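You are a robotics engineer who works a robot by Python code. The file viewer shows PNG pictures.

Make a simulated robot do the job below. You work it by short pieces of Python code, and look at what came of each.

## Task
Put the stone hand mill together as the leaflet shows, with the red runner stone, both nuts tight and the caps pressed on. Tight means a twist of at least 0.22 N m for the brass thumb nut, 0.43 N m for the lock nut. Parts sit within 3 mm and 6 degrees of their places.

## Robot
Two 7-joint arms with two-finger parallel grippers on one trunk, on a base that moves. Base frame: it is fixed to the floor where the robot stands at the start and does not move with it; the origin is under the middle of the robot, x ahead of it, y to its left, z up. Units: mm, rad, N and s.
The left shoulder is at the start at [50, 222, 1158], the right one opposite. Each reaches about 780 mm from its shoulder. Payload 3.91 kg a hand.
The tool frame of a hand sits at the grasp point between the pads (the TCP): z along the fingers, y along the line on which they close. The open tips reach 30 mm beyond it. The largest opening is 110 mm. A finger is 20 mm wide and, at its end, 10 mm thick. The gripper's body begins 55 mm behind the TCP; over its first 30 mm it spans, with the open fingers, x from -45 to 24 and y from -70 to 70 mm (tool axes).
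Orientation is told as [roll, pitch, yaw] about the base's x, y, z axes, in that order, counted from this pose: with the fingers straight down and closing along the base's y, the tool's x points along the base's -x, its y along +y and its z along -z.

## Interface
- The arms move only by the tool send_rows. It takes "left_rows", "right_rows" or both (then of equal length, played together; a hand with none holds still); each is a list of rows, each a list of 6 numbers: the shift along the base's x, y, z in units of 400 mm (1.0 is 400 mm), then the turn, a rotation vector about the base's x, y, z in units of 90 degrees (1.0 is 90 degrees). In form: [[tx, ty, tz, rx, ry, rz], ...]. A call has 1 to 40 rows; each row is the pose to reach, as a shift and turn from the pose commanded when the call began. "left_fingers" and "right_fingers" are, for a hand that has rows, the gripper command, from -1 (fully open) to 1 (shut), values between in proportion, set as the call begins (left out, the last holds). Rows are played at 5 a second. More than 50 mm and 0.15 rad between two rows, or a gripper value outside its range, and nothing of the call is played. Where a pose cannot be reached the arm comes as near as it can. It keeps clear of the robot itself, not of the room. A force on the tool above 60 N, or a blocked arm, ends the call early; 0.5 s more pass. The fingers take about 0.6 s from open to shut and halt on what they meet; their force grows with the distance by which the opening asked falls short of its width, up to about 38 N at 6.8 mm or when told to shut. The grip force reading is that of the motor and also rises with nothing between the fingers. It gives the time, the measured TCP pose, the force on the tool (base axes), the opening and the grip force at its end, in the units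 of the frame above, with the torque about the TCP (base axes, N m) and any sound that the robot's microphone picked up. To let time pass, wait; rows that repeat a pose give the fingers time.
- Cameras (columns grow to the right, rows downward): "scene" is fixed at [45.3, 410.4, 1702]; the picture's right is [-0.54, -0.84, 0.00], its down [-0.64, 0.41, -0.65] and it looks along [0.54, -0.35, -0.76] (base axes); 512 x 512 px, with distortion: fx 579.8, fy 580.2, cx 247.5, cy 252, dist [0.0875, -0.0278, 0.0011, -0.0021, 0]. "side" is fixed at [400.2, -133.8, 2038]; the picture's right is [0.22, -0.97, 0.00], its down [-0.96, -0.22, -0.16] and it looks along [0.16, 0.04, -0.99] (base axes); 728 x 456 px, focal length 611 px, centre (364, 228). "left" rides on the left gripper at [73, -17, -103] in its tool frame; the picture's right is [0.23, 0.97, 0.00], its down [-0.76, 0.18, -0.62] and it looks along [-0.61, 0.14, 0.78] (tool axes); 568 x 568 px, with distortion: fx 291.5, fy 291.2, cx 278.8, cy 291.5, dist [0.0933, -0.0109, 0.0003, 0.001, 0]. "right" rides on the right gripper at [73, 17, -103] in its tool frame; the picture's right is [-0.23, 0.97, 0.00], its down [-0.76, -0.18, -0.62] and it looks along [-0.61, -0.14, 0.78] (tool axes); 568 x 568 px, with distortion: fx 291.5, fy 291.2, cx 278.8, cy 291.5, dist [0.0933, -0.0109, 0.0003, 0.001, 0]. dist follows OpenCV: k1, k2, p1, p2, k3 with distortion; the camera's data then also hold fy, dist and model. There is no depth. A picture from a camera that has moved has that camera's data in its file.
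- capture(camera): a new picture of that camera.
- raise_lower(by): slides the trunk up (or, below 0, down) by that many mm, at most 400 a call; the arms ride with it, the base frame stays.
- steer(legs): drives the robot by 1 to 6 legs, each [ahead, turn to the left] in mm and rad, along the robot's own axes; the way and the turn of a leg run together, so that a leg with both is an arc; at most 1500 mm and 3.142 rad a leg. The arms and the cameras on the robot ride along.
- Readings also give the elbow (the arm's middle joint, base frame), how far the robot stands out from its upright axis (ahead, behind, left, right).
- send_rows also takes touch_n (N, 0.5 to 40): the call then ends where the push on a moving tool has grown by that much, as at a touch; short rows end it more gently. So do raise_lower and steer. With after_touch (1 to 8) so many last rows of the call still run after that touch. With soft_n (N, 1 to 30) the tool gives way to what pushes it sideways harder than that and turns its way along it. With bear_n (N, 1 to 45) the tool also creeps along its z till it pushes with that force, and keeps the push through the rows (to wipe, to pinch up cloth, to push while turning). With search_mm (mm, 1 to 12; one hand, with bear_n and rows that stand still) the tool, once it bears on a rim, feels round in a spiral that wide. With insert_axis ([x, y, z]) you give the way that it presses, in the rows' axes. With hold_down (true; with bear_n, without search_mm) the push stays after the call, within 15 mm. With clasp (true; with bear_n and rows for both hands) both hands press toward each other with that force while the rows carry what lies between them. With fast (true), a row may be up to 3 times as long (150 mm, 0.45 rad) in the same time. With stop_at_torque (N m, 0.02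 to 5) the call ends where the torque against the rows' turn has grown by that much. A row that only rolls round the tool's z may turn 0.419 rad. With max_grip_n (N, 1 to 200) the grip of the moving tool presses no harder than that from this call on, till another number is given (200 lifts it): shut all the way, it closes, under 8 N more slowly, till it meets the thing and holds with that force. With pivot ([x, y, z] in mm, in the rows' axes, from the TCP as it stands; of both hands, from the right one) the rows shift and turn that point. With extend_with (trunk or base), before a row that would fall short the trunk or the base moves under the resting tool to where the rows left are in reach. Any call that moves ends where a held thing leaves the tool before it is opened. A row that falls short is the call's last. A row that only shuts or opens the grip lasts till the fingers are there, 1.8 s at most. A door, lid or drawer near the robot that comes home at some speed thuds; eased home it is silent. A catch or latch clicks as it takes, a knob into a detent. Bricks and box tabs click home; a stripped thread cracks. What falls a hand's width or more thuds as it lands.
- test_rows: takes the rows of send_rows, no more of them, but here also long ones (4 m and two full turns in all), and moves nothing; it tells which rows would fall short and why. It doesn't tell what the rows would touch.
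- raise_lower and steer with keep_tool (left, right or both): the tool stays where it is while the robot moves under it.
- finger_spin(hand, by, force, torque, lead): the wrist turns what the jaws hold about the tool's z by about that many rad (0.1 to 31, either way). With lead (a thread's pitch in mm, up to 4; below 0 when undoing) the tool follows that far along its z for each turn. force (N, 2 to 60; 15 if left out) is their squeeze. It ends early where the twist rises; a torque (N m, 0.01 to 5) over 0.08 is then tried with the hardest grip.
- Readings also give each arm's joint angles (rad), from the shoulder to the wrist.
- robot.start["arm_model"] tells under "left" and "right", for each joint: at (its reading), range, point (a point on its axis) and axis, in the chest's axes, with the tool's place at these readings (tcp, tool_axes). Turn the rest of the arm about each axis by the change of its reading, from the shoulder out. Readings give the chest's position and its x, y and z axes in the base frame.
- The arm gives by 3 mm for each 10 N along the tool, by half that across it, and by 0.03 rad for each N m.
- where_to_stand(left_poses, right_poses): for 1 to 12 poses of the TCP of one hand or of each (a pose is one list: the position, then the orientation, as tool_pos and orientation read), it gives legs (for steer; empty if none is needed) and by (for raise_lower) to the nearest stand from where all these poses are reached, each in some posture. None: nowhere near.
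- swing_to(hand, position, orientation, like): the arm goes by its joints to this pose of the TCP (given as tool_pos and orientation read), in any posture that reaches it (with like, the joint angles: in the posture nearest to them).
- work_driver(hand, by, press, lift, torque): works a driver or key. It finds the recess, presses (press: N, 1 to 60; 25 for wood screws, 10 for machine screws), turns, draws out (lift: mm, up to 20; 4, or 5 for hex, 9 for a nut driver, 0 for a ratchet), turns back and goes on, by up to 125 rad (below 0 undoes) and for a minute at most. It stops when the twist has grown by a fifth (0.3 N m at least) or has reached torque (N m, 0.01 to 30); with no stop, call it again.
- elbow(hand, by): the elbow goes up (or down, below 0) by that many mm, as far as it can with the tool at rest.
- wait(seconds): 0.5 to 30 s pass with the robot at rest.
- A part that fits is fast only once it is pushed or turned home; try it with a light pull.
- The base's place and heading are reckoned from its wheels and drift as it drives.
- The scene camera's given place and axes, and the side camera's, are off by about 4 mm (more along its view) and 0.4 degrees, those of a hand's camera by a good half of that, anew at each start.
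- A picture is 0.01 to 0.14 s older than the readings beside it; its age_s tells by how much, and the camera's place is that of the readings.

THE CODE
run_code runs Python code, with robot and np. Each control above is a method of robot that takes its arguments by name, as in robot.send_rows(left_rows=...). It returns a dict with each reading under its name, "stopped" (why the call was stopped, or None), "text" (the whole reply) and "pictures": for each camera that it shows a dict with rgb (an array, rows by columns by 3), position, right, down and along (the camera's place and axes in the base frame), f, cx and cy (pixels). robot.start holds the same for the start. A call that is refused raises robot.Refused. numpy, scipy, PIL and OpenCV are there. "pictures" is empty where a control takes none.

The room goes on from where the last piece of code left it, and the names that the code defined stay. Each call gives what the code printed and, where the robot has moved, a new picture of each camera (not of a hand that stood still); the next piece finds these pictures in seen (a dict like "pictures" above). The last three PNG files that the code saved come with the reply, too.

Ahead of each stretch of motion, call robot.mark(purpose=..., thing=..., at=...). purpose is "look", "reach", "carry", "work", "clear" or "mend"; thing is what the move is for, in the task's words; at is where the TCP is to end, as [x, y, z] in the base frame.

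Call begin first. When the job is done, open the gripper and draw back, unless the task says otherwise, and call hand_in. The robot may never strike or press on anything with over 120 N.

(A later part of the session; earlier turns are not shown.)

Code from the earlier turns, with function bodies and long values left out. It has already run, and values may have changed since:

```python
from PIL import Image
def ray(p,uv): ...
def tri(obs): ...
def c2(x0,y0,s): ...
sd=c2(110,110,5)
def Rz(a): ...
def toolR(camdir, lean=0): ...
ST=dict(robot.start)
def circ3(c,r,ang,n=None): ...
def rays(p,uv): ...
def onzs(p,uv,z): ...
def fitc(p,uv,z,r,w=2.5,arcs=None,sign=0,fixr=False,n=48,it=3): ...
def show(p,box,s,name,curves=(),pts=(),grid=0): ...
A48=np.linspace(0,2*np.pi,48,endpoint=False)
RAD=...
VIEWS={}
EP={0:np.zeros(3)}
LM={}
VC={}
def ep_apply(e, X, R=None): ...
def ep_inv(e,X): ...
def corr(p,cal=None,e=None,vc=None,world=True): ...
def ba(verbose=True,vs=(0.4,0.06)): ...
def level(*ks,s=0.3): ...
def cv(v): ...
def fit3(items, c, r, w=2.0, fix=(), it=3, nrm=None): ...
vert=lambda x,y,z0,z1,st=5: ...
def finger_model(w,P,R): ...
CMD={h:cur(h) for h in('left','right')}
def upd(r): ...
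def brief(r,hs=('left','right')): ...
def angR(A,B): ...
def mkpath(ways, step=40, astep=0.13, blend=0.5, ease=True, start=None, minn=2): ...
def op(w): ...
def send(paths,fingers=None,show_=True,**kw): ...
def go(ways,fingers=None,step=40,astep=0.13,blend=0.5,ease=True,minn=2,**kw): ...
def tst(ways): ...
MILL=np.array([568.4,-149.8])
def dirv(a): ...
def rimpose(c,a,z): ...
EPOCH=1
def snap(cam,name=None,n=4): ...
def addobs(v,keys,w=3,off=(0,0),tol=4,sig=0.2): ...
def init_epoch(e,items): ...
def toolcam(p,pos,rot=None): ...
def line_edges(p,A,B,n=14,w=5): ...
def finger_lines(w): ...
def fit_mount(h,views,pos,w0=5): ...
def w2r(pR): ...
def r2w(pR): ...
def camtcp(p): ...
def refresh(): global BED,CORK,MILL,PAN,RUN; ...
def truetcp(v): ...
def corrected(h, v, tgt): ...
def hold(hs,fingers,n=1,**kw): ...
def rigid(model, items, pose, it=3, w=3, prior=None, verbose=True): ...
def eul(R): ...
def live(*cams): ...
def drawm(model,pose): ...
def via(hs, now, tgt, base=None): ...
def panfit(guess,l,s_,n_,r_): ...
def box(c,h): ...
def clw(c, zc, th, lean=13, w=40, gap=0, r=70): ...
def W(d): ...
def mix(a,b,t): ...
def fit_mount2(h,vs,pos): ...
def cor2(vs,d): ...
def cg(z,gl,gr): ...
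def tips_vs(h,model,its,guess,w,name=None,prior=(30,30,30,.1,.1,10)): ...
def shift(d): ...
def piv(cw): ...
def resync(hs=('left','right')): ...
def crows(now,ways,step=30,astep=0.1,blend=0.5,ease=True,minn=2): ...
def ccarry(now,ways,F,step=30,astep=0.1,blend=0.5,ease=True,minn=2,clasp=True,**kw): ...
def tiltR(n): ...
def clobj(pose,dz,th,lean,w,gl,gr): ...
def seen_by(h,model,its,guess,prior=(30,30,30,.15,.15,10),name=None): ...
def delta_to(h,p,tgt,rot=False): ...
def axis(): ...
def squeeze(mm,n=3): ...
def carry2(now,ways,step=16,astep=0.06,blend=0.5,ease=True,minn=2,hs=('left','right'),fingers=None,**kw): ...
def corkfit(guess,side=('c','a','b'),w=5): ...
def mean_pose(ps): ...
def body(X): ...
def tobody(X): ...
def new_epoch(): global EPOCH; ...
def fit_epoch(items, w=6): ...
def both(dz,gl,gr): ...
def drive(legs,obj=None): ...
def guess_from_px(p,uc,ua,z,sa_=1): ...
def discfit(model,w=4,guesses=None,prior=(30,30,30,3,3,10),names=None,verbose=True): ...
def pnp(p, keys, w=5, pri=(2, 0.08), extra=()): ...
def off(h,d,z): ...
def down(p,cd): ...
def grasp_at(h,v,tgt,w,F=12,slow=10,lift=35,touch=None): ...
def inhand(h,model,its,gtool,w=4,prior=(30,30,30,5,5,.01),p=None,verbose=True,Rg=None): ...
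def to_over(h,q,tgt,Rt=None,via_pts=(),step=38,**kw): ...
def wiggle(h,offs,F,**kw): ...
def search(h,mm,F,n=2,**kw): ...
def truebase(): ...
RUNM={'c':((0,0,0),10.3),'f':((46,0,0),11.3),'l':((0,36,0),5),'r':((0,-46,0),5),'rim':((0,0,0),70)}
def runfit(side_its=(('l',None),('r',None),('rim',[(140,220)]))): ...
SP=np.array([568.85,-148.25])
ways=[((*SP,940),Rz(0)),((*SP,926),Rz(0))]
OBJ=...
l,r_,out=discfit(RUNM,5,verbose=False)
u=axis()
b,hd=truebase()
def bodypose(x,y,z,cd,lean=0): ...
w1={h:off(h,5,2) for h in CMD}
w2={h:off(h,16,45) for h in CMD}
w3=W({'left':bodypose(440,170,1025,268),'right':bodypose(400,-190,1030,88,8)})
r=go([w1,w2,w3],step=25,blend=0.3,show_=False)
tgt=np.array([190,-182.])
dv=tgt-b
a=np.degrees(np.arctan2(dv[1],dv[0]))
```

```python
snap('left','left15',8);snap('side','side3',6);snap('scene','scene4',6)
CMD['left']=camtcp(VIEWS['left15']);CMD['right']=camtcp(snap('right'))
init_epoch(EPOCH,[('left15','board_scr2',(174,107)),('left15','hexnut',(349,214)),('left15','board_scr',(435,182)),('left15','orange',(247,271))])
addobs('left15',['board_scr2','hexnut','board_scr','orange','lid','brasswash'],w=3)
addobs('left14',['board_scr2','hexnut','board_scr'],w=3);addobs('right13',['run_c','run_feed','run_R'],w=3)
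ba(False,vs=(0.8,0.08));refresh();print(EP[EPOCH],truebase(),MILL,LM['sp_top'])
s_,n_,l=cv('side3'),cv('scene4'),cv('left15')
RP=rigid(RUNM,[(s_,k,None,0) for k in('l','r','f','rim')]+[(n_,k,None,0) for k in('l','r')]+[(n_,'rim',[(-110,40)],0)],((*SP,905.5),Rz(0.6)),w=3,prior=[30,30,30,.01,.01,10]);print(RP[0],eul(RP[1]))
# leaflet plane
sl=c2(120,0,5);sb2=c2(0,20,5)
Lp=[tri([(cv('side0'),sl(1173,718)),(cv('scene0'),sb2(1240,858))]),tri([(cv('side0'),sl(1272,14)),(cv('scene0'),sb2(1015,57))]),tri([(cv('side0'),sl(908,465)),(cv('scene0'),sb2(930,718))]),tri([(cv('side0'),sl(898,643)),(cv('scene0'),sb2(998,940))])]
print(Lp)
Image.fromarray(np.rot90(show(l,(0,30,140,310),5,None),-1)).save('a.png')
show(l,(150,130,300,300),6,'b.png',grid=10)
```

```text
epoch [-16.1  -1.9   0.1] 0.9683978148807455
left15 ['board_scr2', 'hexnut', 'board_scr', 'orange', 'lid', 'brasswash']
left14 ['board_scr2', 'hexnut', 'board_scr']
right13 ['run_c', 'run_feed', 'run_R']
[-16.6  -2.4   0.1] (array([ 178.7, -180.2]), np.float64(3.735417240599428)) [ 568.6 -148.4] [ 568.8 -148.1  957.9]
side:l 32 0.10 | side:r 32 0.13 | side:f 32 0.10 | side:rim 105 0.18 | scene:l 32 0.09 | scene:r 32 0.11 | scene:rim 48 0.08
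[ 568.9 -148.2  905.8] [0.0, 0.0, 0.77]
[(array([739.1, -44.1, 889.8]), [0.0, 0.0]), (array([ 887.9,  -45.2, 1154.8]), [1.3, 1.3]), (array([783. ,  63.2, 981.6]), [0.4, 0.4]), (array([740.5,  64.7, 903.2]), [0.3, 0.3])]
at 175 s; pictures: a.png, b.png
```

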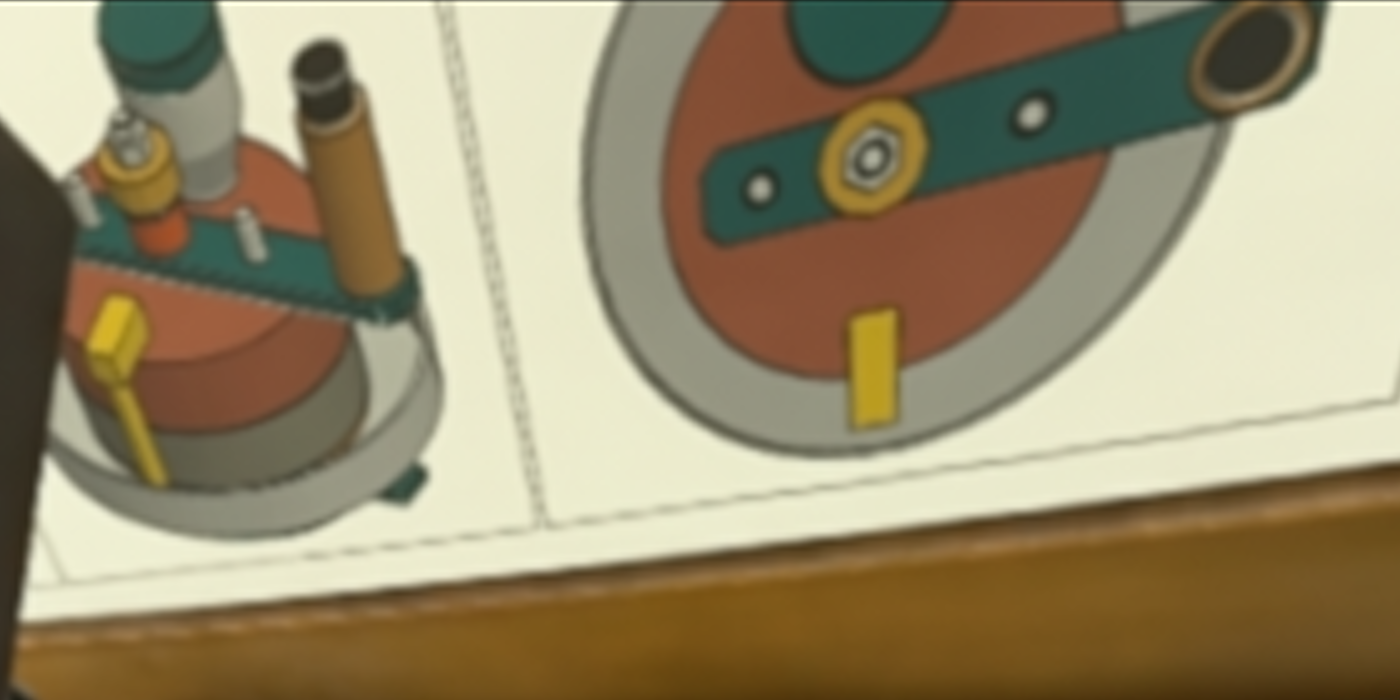

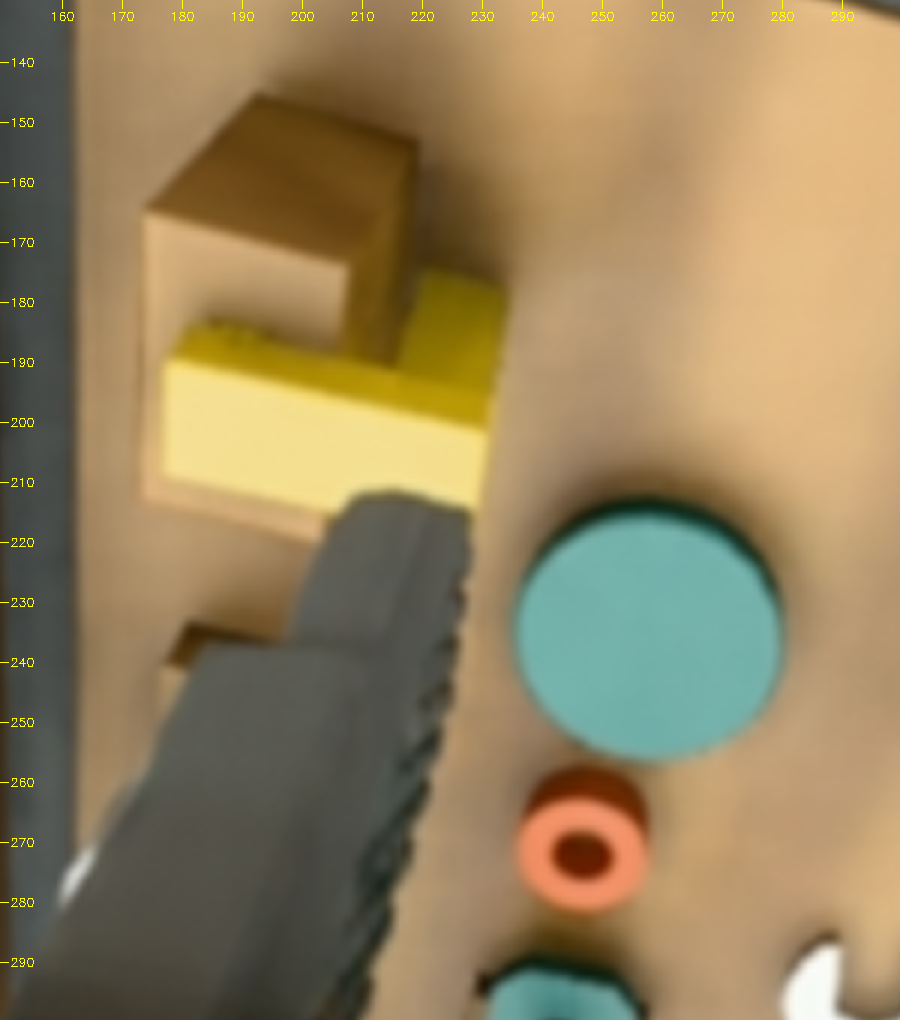

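```python
print(LM['pin1'],LM['pin2'])
ways=[W({'left':down((665,170,990),271)}),W({'left':down(LM['pin2']+[0,-3,75],270)}),W({'left':down(LM['pin2']+[0,0,45],270)})]
print(tst(ways+[W({'left':down(LM['pin1']+[0,0,15],270)}),W({'left':down(LM['handle']+[0,0,10],270)})]))
r=go(ways,{'left':op(24)})
p=corr(snap('left','left16',6))
show(p,(130,60,430,330),4,'a.png',pts=[LM[k] for k in('pin1','pin2','axletop','barh3','barh2','barh1','orange','lid','handle')],grid=20)
```

```text
[679.4 265.3 872.3] [679.4 215.4 872.3]
every row is in reach
t 176.9 stopped: None
  left [694.2, 217.4, 917.2] [-0.004, -0.002, 1.569] F [-0.6, 0.2, -0.3] T [-0.02, 0.01, -0.01] open 23.9 0.1 q [1.351, 0.906, -1.456, 1.271, -1.688, 1.473, -1.272]
  left joints allow a turn about the tool's z of : [1.745, -4.189]
at 177 s; pictures: scene, left, side, a.png
```

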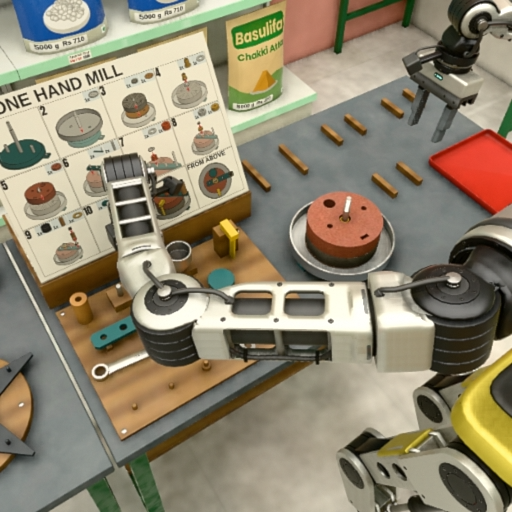

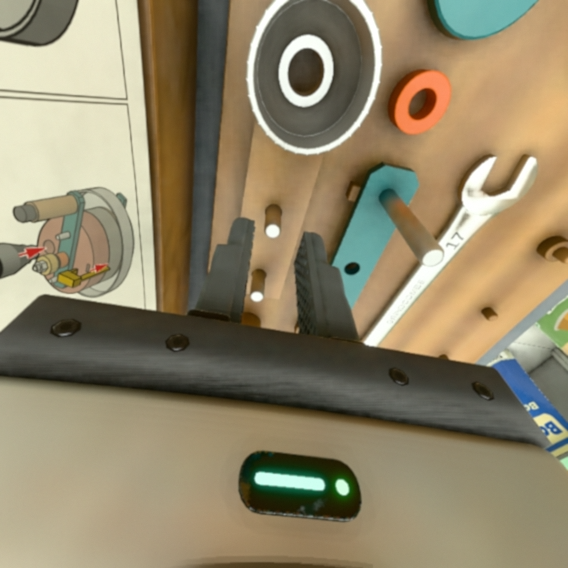

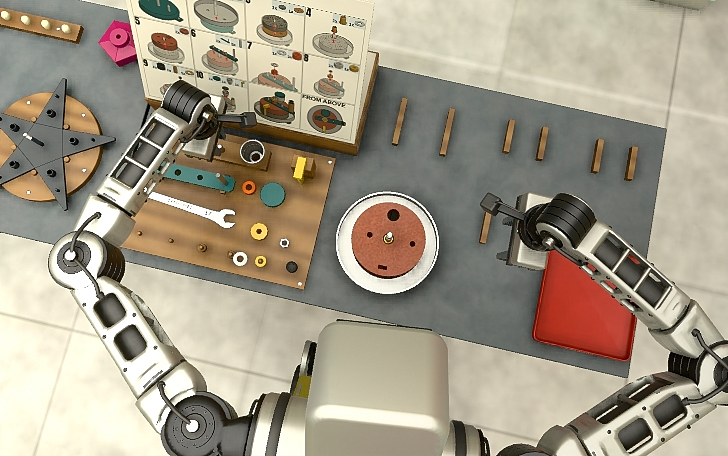

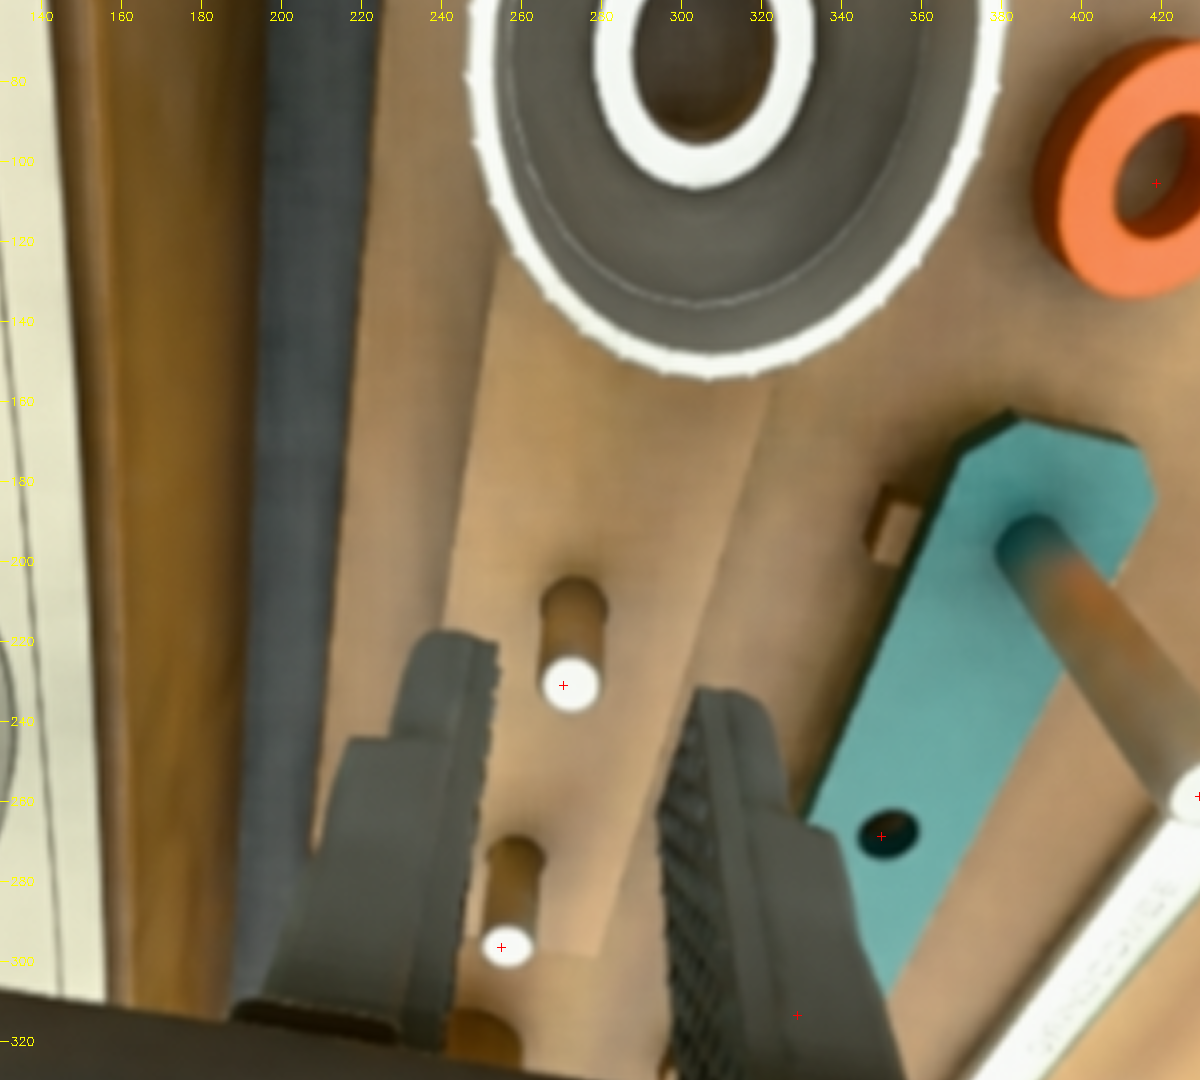

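```python
addobs('left16',['pin1','pin2','axletop','barh3','orange'],w=4);ba(False,vs=(0.8,0.08));refresh();print(EP[EPOCH],VC['left16'])
l=cv('left16')
def on_axis(p,uv,xy):
    o,v=ray(p,uv);t=((np.array(xy[:2])-o[:2])@v[:2])/(v[:2]@v[:2]);return o+v*t
print('block top',on_axis(l,(273,212.5),LM['pin2']),'pin r',fitc(l,LM['pin2'],None,4)['r'],'axle r',fitc(l,LM['axletop'],None,4.3)['r'])
c=tri([(l,(313,70)),(cv('side0'),sd(712,207))])[0]
HOP,m_,n=fit3([(l,[(20,200)],-1),(cv('side0'),None,-1),(cv('left1'),None,-1),(cv('scene1'),None,-1)],c,22,w=5);print('hopper rim outer',HOP,m_)
print('hopper throat',fit3([(l,None,1),(cv('side0'),None,1)],(*HOP[:2],855),8,w=4,fix='xy'))
print('orange',LM['orange'],fitc(l,LM['orange'],None,13)['r'],fitc(l,LM['orange'],None,6)['r'])
r=grasp_at('left','left16',down(LM['pin2']+[0,0,16],270),24,F=20)
robot.mark(purpose='carry',thing='drive pin',at=w2r(down((569,-112,945),270))[0].tolist())
r=go([shift({'left':(0,0,45)})],step=18)
```

```text
left16 ['pin1', 'pin2', 'axletop', 'barh3', 'orange']
[-16.1  -2.    0.1] [-0.4 -0.1  0.5 -0.  -0.  -0. ]
block top [679.4 215.4 847.9] pin r 3.9528862592799 axle r 4.238282880041262
hopper rim outer [679.8 145.7 890.1  24.5] 0.19
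hopper throat (array([679.8, 145.7, 851.4,   8.2]), 0.33, 192)
orange [617.6 145.6 842.8] 13.003098570911458 6.453213634746469
t 179.2 stopped: None
  left [696.3, 220.4, 886.1] [-0.002, -0.002, 1.569] F [-0.8, 0.4, 0.0] T [0.0, 0.06, 0.0] open 8.7 19.3 q [1.299, 0.88, -1.466, 1.215, -1.7, 1.41, -1.3]
  left_mean force : [-0.25, 0.1, -0.07]
  right_mean force : [0.24, 0.12, 0.0]
  left joints allow a turn about the tool's z of : [1.571, -4.363]
t 180.6 stopped: None
  left [696.1, 219.6, 932.6] [-0.002, -0.001, 1.571] F [0.2, 0.4, -0.6] T [0.02, 0.0, 0.04] open 8.7 19.5 q [1.374, 0.909, -1.44, 1.265, -1.682, 1.508, -1.285]
  left joints allow a turn about the tool's z of : [1.571, -4.189]
at 181 s; pictures: scene, left, side
```

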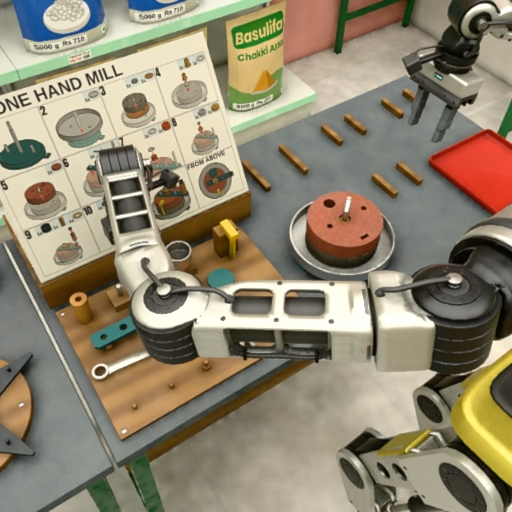

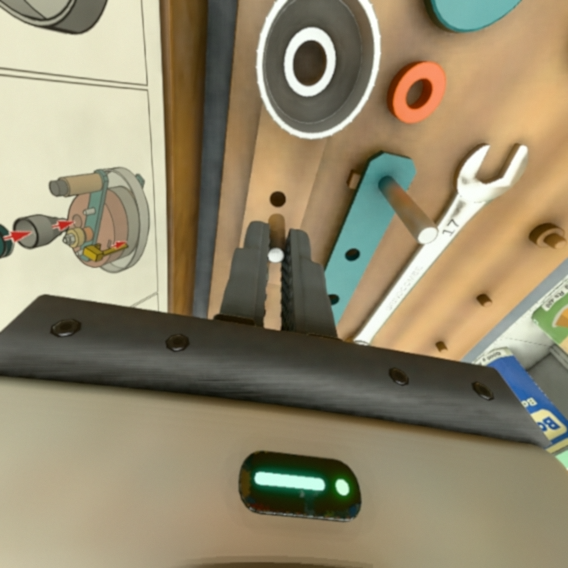

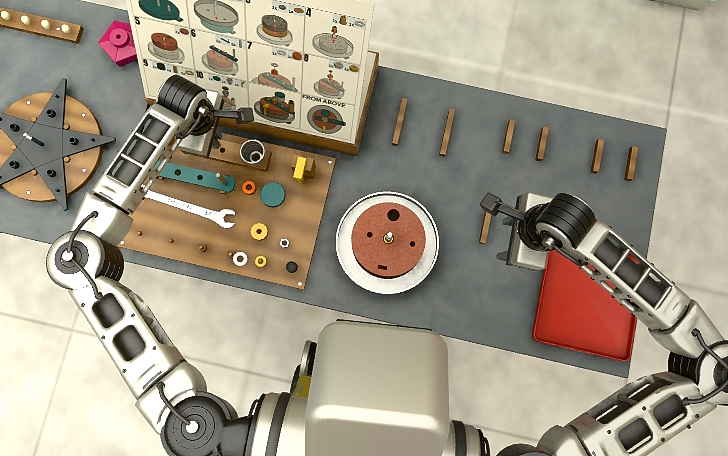

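```python
p=corr(snap('left',n=6));p2=pnp(p,['pin1','axletop','barh3','orange','barh2'][1:],w=3);P_,R_=truetcp(p2)
ZT=15.3
a=fitc(p2,P_+R_@np.array([0,0,ZT]),None,4,w=4);print('top',a['c'],a['r'],R_.T@(a['c']-P_),P_)
show(p2,(245,185,310,275),11,'a.png',[circ3(a['c']-[0,0,L],r_,np.linspace(0,6.28,24)) for L,r_ in((0,4),(36,5),(40,5),(44,5))],grid=10)
```

```text
pnp ['axletop', 'barh3', 'orange', 'barh2'] [0.44, -0.61, 0.63, 0.05, 0.02, 0.03] res 0.045
top [679.7 215.4 917.9] 3.8139609292552032 [ 1.   0.4 15.3] [680.  216.4 933.2]
at 181 s; pictures: a.png
```

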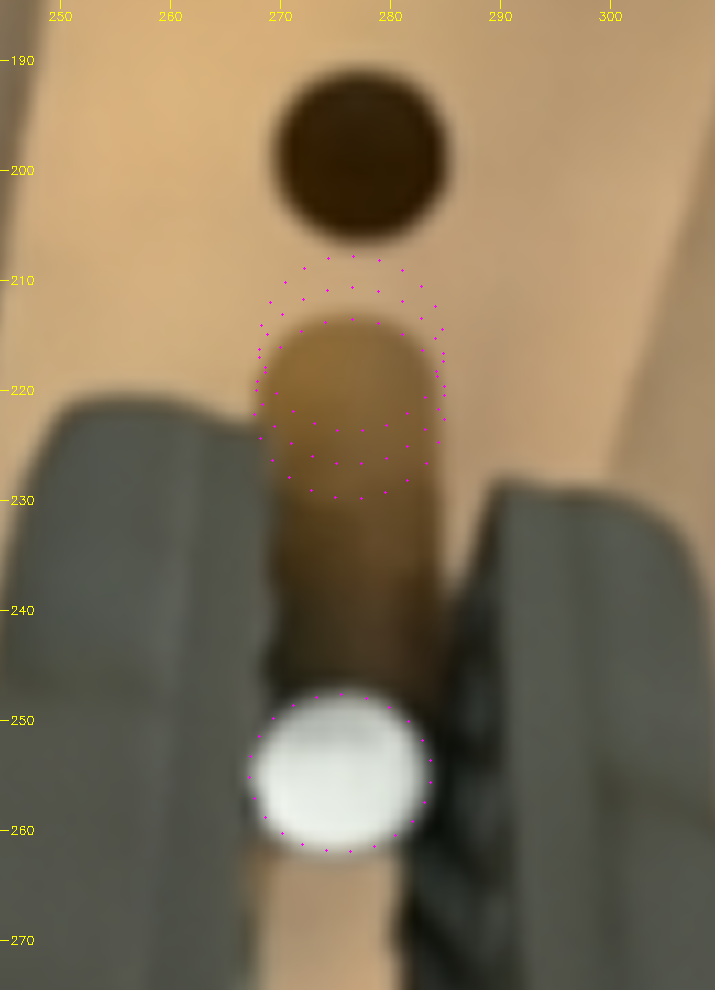

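```python
PL=38
def runpt(x,y,z=0): return RP[0]+RP[1]@np.array([x,y,z],float)
def runcam(p,keys,rim=None,verbose=True):
    its=[(p,k,None,0) for k in keys]+([(p,'rim',rim,0)] if rim else [])
    q=rigid(RUNM,its,RP,w=5,it=4,prior=[30,30,30,.02,.02,10],verbose=verbose);print('runner seen',q[0],'yaw %.2f'%eul(q[1])[2]);return q
H=runpt(0,-46)
r=to_over('left',(a['c'],np.eye(3)),H+[0,0,PL+14],via_pts=[(675,190,965),(660,50,990),(630,-150,992),H+[3,0,PL+40]])
def pin_offset(hole,keys,rim):
    p=corr(snap('left',n=6));q=runcam(p,keys,rim);P_,R_=truetcp(p)
    a=fitc(p,P_+R_@np.array([0.8,0.4,ZT]),None,3.9,w=3);Hs=q[0]+q[1]@np.array([*hole,0.])
    bot=a['c']+R_[:,2]*PL;d=Hs-bot;print('pin top in hand',R_.T@(a['c']-P_),a['r'].round(2),'offset',d)
    show(p,(200,130,360,290),5,'a.png',drawm(RUNM,q)+[circ3(bot-R_[:,2]*1,5,A48)]);return d,q
d,q=pin_offset((0,-46),['r','f'],[(170,370)])
```

```text
t 184.0 stopped: None
  left [586.3, -191.7, 973.2] [-0.004, -0.002, 1.569] F [-0.3, -0.3, -0.9] T [-0.06, -0.01, -0.02] open 8.7 19.2 q [1.456, 0.15, -1.508, 1.658, -1.684, 1.628, -0.134]
  left joints allow a turn about the tool's z of : [2.793, -3.142]
left:r 24 0.05 | left:f 32 0.04 | left:rim 63 0.12
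runner seen [ 568.5 -148.8  905.1] yaw 0.72
pin top in hand [ 1.   0.4 15.3] 3.81 offset [ -0.6   0.8 -15.5]
at 184 s; pictures: scene, left, side, a.png
```

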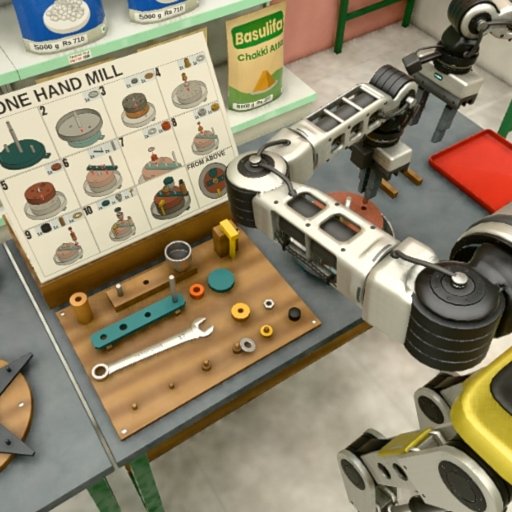

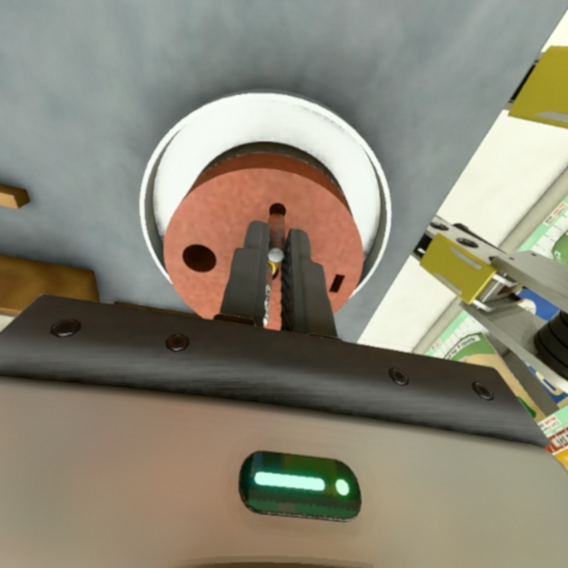

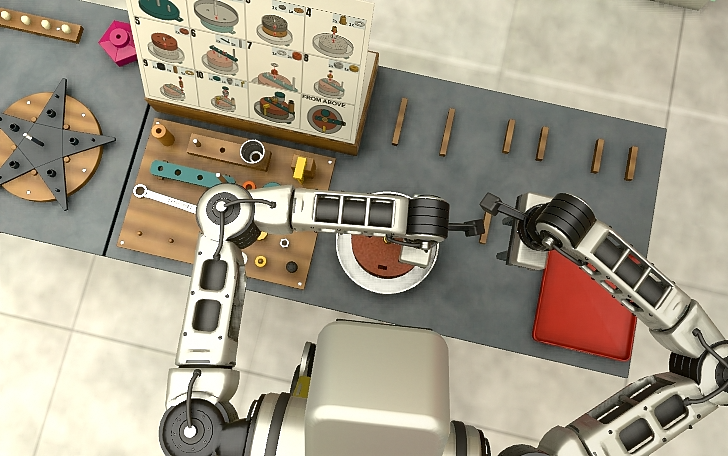

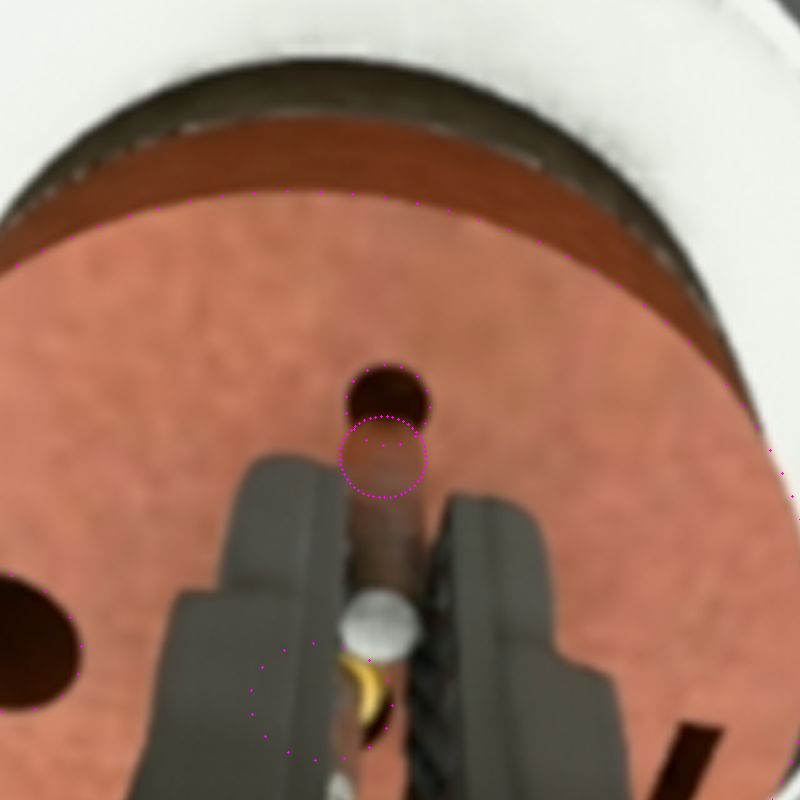

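```python
z0=ST['left_tool_pos'][2]
r=go([shift({'left':[d[0],d[1],-11]}),shift({'left':[d[0],d[1],-38]})],step=7,touch_n=3,blend=0.2)
print('went down',z0-r['left_tool_pos'][2])
```

```text
t 185.4 stopped: stopped in row 4 (left hand): the force on the tool changed by as much as was asked; the commanded pose now lies on the row's line, as far along as the tool got
  left [585.1, -189.7, 959.7] [-0.002, -0.002, 1.569] F [-0.4, 0.2, 1.9] T [0.02, 0.01, 0.03] open 8.7 18.9 q [1.435, 0.159, -1.527, 1.663, -1.707, 1.607, -0.136]
  left joints allow a turn about the tool's z of : [2.793, -3.142]
  stopped in row 4 (left hand) : the force on the tool changed by as much as was asked; the commanded pose now lies on the row's line, as far along as the tool got
went down 13.5
at 185 s; pictures: scene, left, side
```

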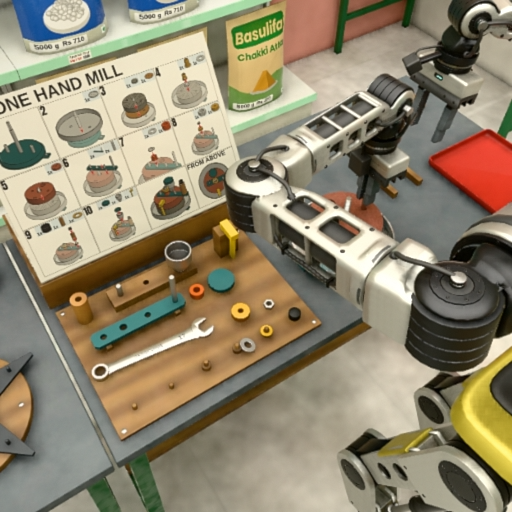

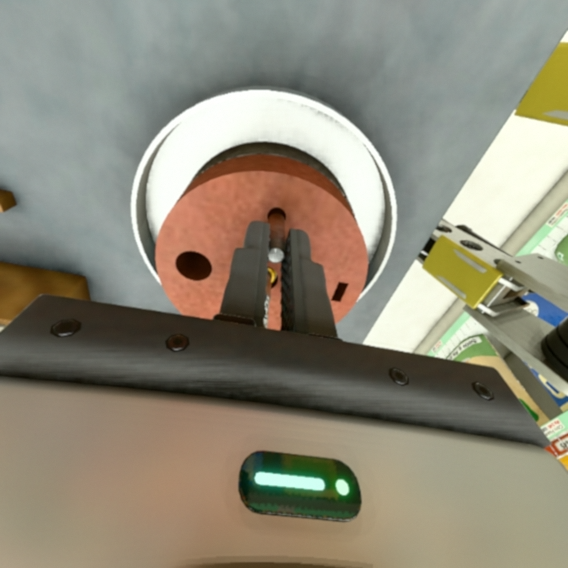

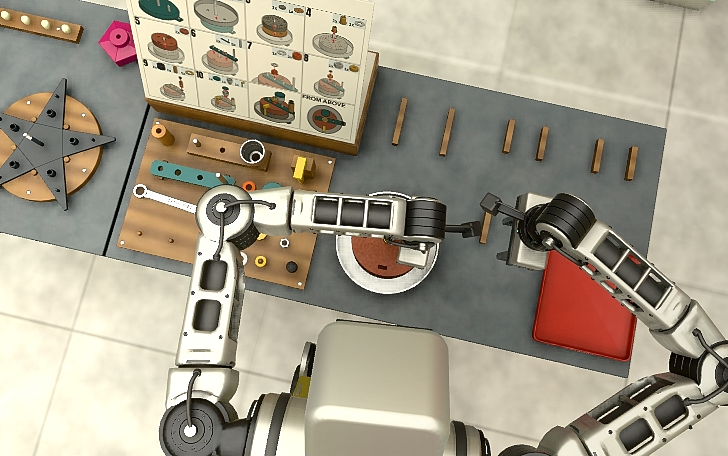

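```python
import inspect
d,q=pin_offset((0,-46),['r','f'],[(170,370)])
p=corr(snap('left',n=6));Image.fromarray(p['rgb']).save('b.png')
print(ST['left_tool_pos'],CMD['left'][0],ST['left_force'] if 'left_force' in ST else ST.keys(),PL,ZT)
```

```text
left:r 29 0.17 | left:f 32 0.03 | left:rim 61 0.15
runner seen [ 570.  -147.9  905.1] yaw 0.76
pin top in hand [ 1.   0.4 15.3] 3.89 offset [ 0.3 -1.6 -2.2]
[585.1, -189.7, 959.7] [ 585.1 -189.7  959.7] dict_keys(['stopped', 'text', 't', 'left_tool_pos', 'left_orientation', 'left_ft_force', 'left_ft_torque', 'left_opening', 'left_gripper_force', 'left_joint angles', 'left_elbow', 'right_tool_pos', 'right_orientation', 'right_ft_force', 'right_ft_torque', 'right_opening', 'right_gripper_force', 'right_joint angles', 'right_elbow', 'trunk travel left (down, up)', 'robot x, y, heading', 'stands out', 'chest position', 'chest axes', 'pictures', 'arm_model', "left joints allow a turn about the tool's z of", 'left_mean force', 'right_mean force', 'stopped in row 7 (left hand)', "right joints allow a turn about the tool's z of", 'stopped in row 9 (right hand)', 'stopped in row 6 (left hand)', 'stopped in row 3 (left hand)', 'stopped in row 4 (left hand)', 'stopped in row 3 (right hand)']) 38 15.3
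at 185 s; pictures: a.png, b.png
```

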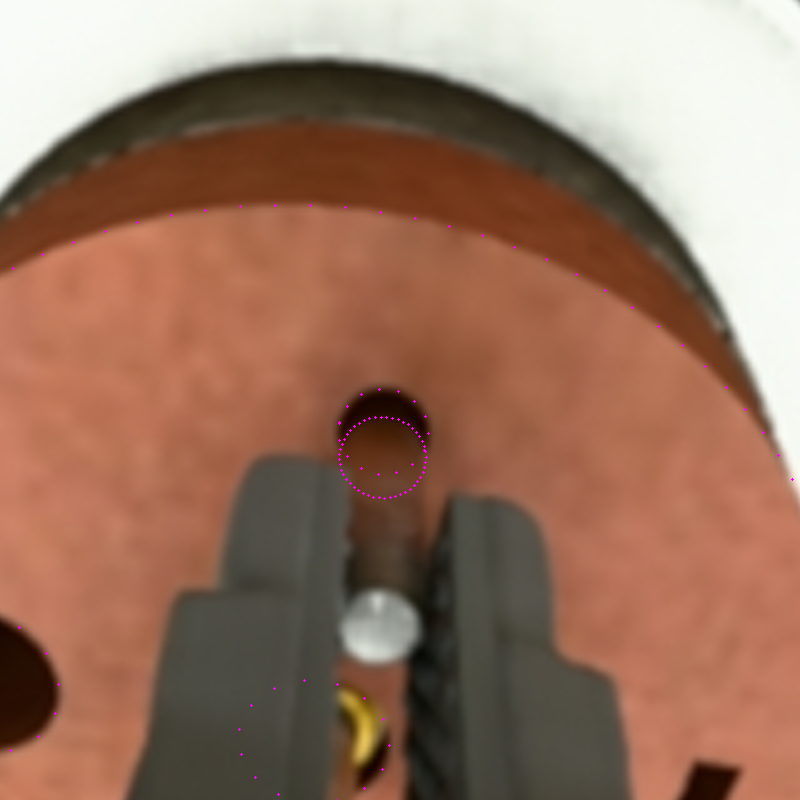

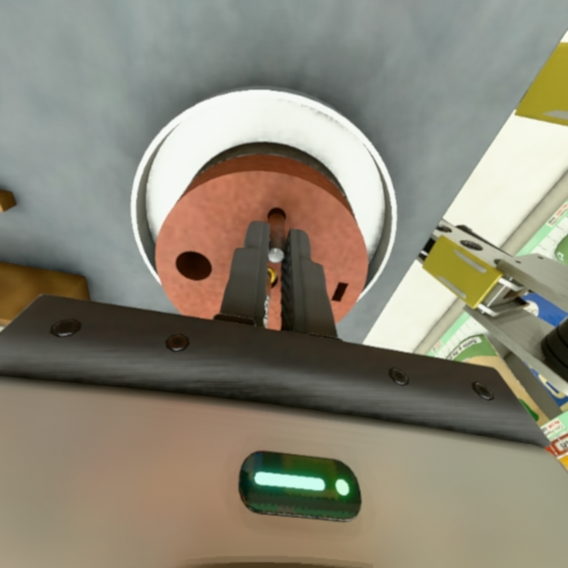

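```python
robot.mark(purpose='carry',thing='drive pin',at=[585.4,-191.5,944])
r=go([shift({'left':(0.3,-1.8,0.6)})],minn=1,show_=False)
r=search('left',2.5,5);print(r['text'][:900])
p=corr(snap('left',n=4));show(p,(200,130,360,290),5,'a.png');print(truetcp(p)[0])
```

```text
t 204.8 stopped: None
  left [584.8, -189.2, 943.0] [0.0, 0.01, 1.565] F [-2.0, -5.1, 3.5] T [-0.2, 0.03, -0.02] open 8.8 19.2 q [1.407, 0.166, -1.552, 1.663, -1.731, 1.567, -0.147]
  left_mean force : [-0.04, -0.27, 4.31]
  right_mean force : [0.01, -0.01, -0.08]
  left joints allow a turn about the tool's z of : [2.793, -3.316]
  the left tool went since the first touch : [-1.7, 0.7, -0.5]
t: 204.8
left_tool_pos: [584.8, -189.2, 943.0]
left_orientation: [0.0, 0.01, 1.565]
left_ft_force: [-2.0, -5.1, 3.5]
left_mean force: [-0.04, -0.27, 4.31]
left_ft_torque: [-0.2, 0.03, -0.02]
left_opening: 8.8
left_gripper_force: 19.2
left_joint angles: [1.407, 0.166, -1.552, 1.663, -1.731, 1.567, -0.147]
left_elbow: [524.7, 95.2, 1133.7]
right_tool_pos: [613.1, -345.4, 1031.5]
right_orientation: [-0.003, 0.146, -1.55]
right_ft_force: [-0.2, -0.3, 0.2]
right_mean force: [0.01, -0.01, -0.08]
right_ft_torque: [-0.01, 0.01, -0.01]
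right_opening: 49.6
right_gripper_force: 0.1
right_joint angles: [1.525, 0.955, -1.391, 1.984, -1.468, 1.585, -0.489]
right_elbow: [462.9, -618.1, 1179.0]
left joints allow a turn about the tool's z of: [2.793, -3.316]
the left tool went since the first touch: [-1.7, 0.7, -0.5]
trunk travel left (down, up): [-425.0, 58.0]
robot x, y, heading: [195.2, -177.4, 0.064]
[ 568.3 -194.4  943.8]
at 205 s; pictures: scene, left, side, a.png
```

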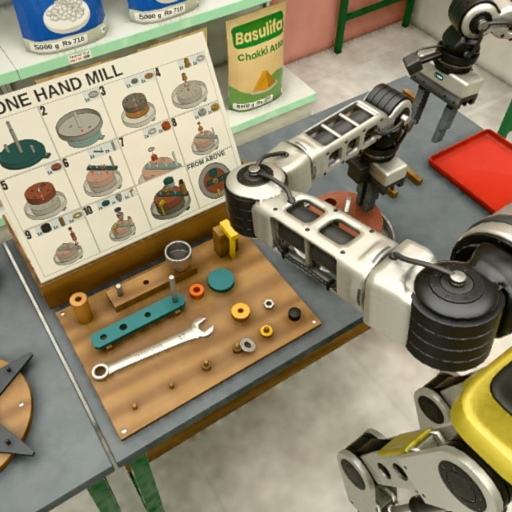

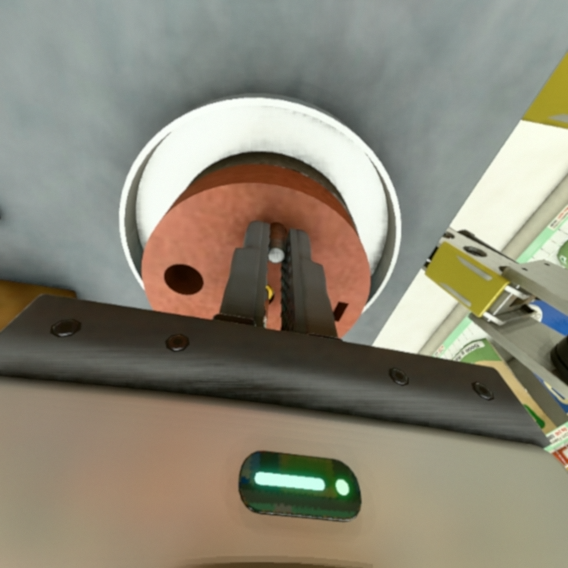

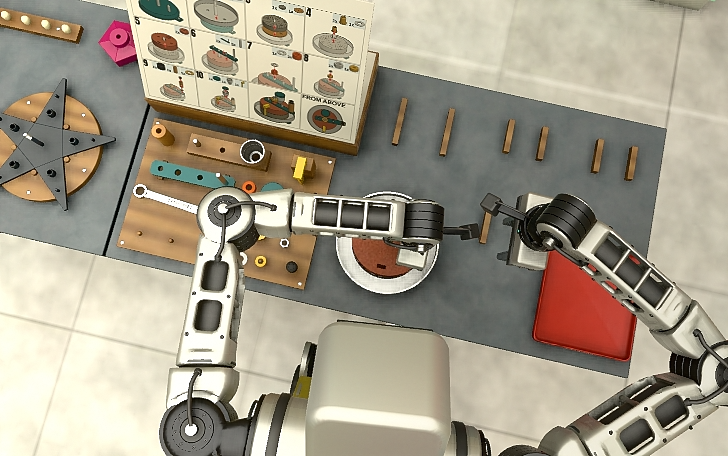

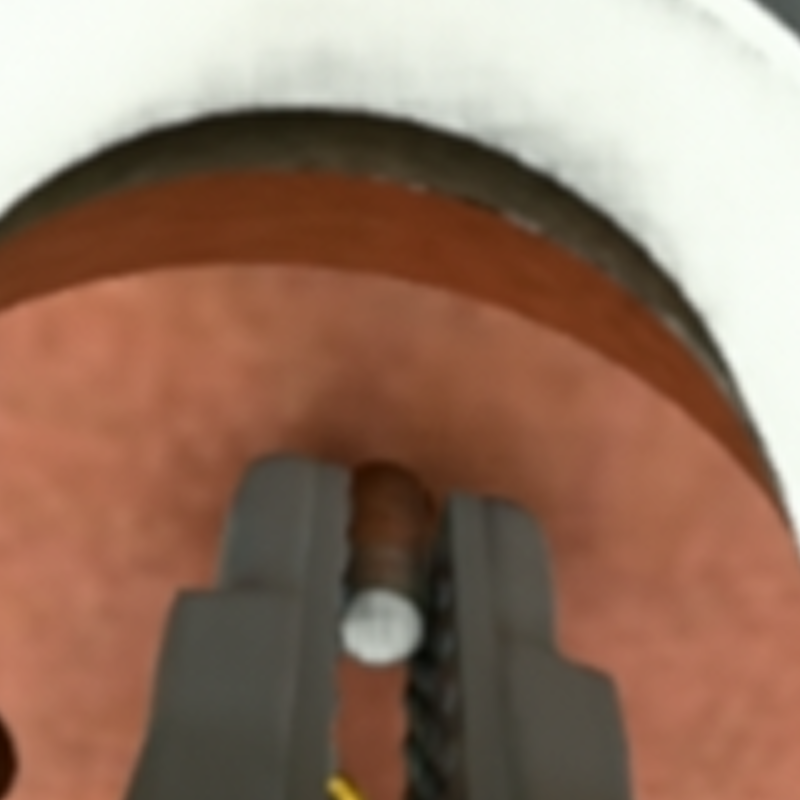

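```python
print(LM['pin1'],RAD['pin1'],r2w(CMD['left'])[0])
P0=r2w(CMD['left'])[0];pin1=np.array(LM['pin1'])
ways=[W({'left':down(P0+[0,0,60],270)}),W({'left':down([640,100,1010],270)}),W({'left':down(pin1+[0,0,16+75],270)}),W({'left':down(pin1+[0,0,16+32],270)})]
print(tst(ways))
```

```text
[679.5 265.3 872.5] 4 [ 568.7 -191.2  943. ]
every row is in reach
at 205 s; pictures: scene, side
```

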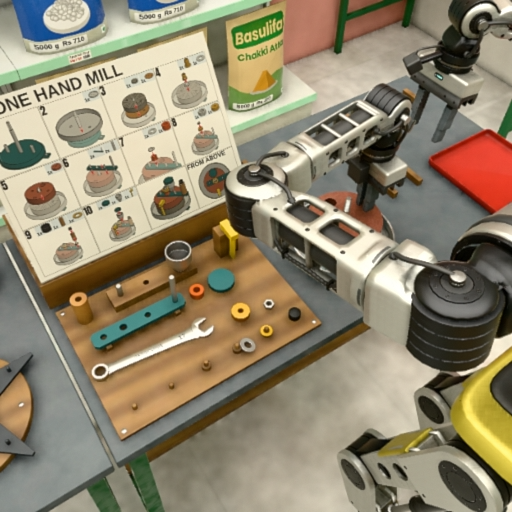

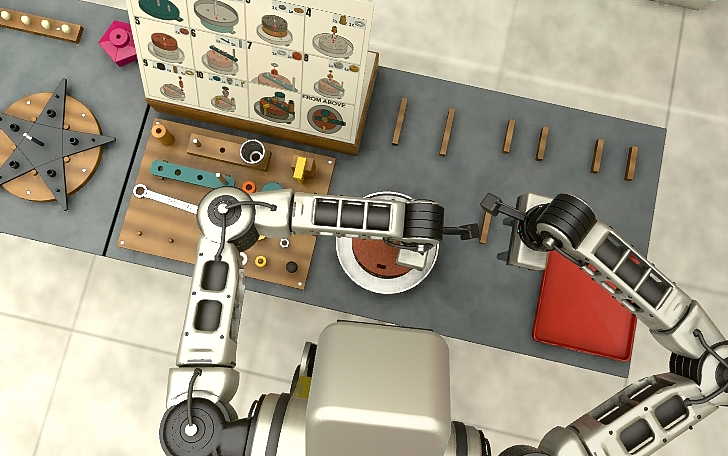

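```python
robot.mark(purpose='clear',thing='drive pin',at=list(CMD['left'][0]+[0,0,60]))
hold(['left'],{'left':op(24)},show_=False)
ways=[W({'left':down(P0+[0,0,62],270)}),W({'left':down([640,100,1010],270)}),W({'left':down(pin1+[0,3,16+75],270)}),W({'left':down(pin1+[0,3,16+32],270)})]
robot.mark(purpose='reach',thing='second drive pin',at=list(ways[-1]['left'][0]))
r=go(ways,step=42)
p=corr(snap('left','pinB',n=6));a=fitc(p,pin1,None,3.9,w=5);print(a['c'],a['r'],a['rms'],truetcp(p)[0])
show(p,(200,130,360,290),5,'a.png',[circ3(a['c'],a['r'],A48)],[pin1])
```

```text
t 209.4 stopped: None
  left [696.9, 271.7, 920.9] [-0.002, -0.002, 1.574] F [0.1, 0.2, 0.8] T [-0.02, 0.0, -0.01] open 23.8 0.0 q [1.337, 0.92, -1.422, 1.1, -1.681, 1.471, -1.459]
  left joints allow a turn about the tool's z of : [1.396, -4.363]
[679.5 267.1 872.5] 3.953520298420435 0.12154424335332113 [681.2 271.1 920. ]
at 209 s; pictures: scene, left, side, a.png
```

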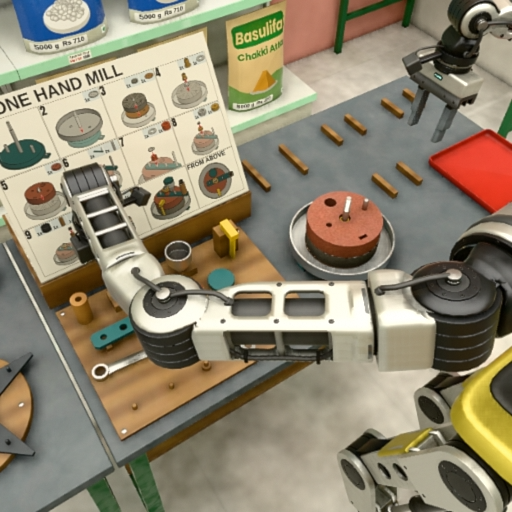

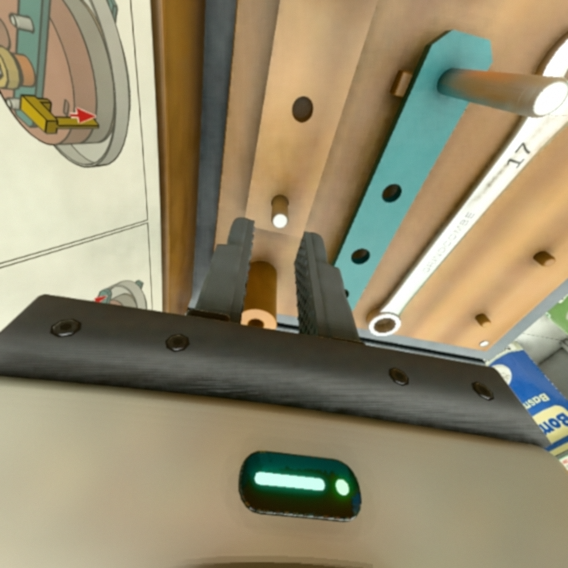

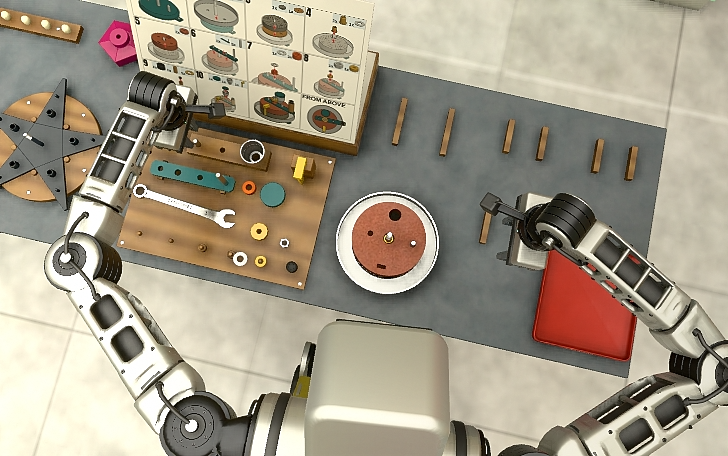

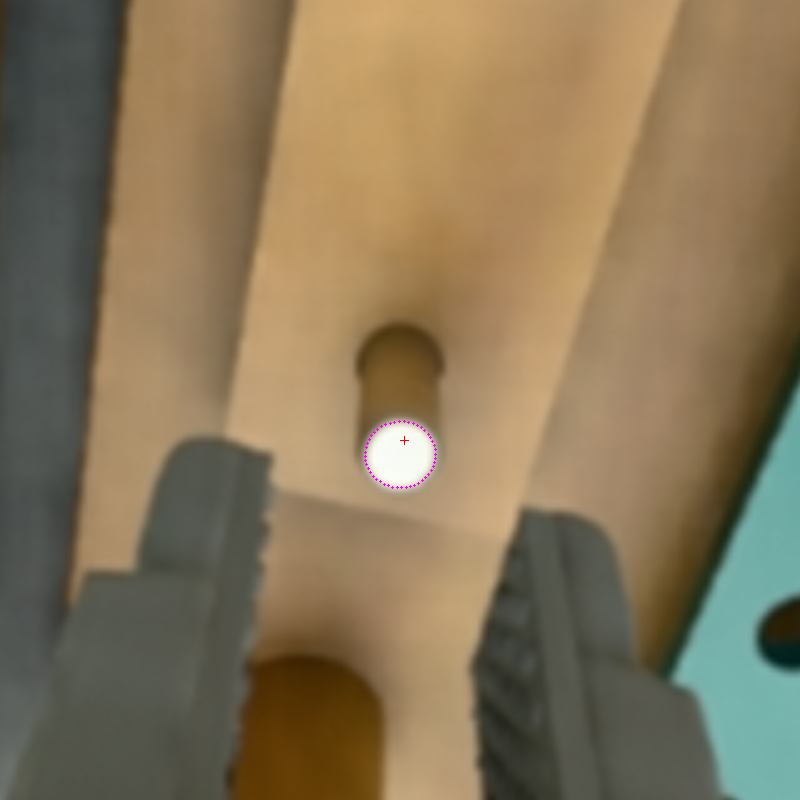

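```python
tg=down(a['c']+[0,0,16],270)
robot.mark(purpose='reach',thing='second drive pin',at=list(w2r(tg)[0]))
r=grasp_at('left','pinB',tg,24,F=20)
p=corr(snap('left','pinB2',n=6));P_,R_=truetcp(p);b=fitc(p,P_+R_@np.array([0.8,0.4,ZT]),None,3.9,w=5);print(R_.T@(b['c']-P_),b['r'],P_,b['c'])
show(p,(200,130,360,290),5,'a.png',[circ3(b['c'],b['r'],A48)])
```

```text
t 211.7 stopped: None
  left [694.6, 269.2, 887.2] [-0.003, -0.002, 1.574] F [1.9, 0.7, 0.7] T [0.02, -0.08, -0.04] open 9.2 16.8 q [1.274, 0.908, -1.433, 1.091, -1.691, 1.398, -1.454]
  left_mean force : [0.66, -0.04, -0.11]
  right_mean force : [-0.02, 0.1, -0.11]
  left joints allow a turn about the tool's z of : [1.396, -4.363]
[ 0.4  0.5 15.3] 3.792826322600714 [678.6 265.8 887.5] [678.2 265.4 872.2]
at 212 s; pictures: scene, left, side, a.png
```

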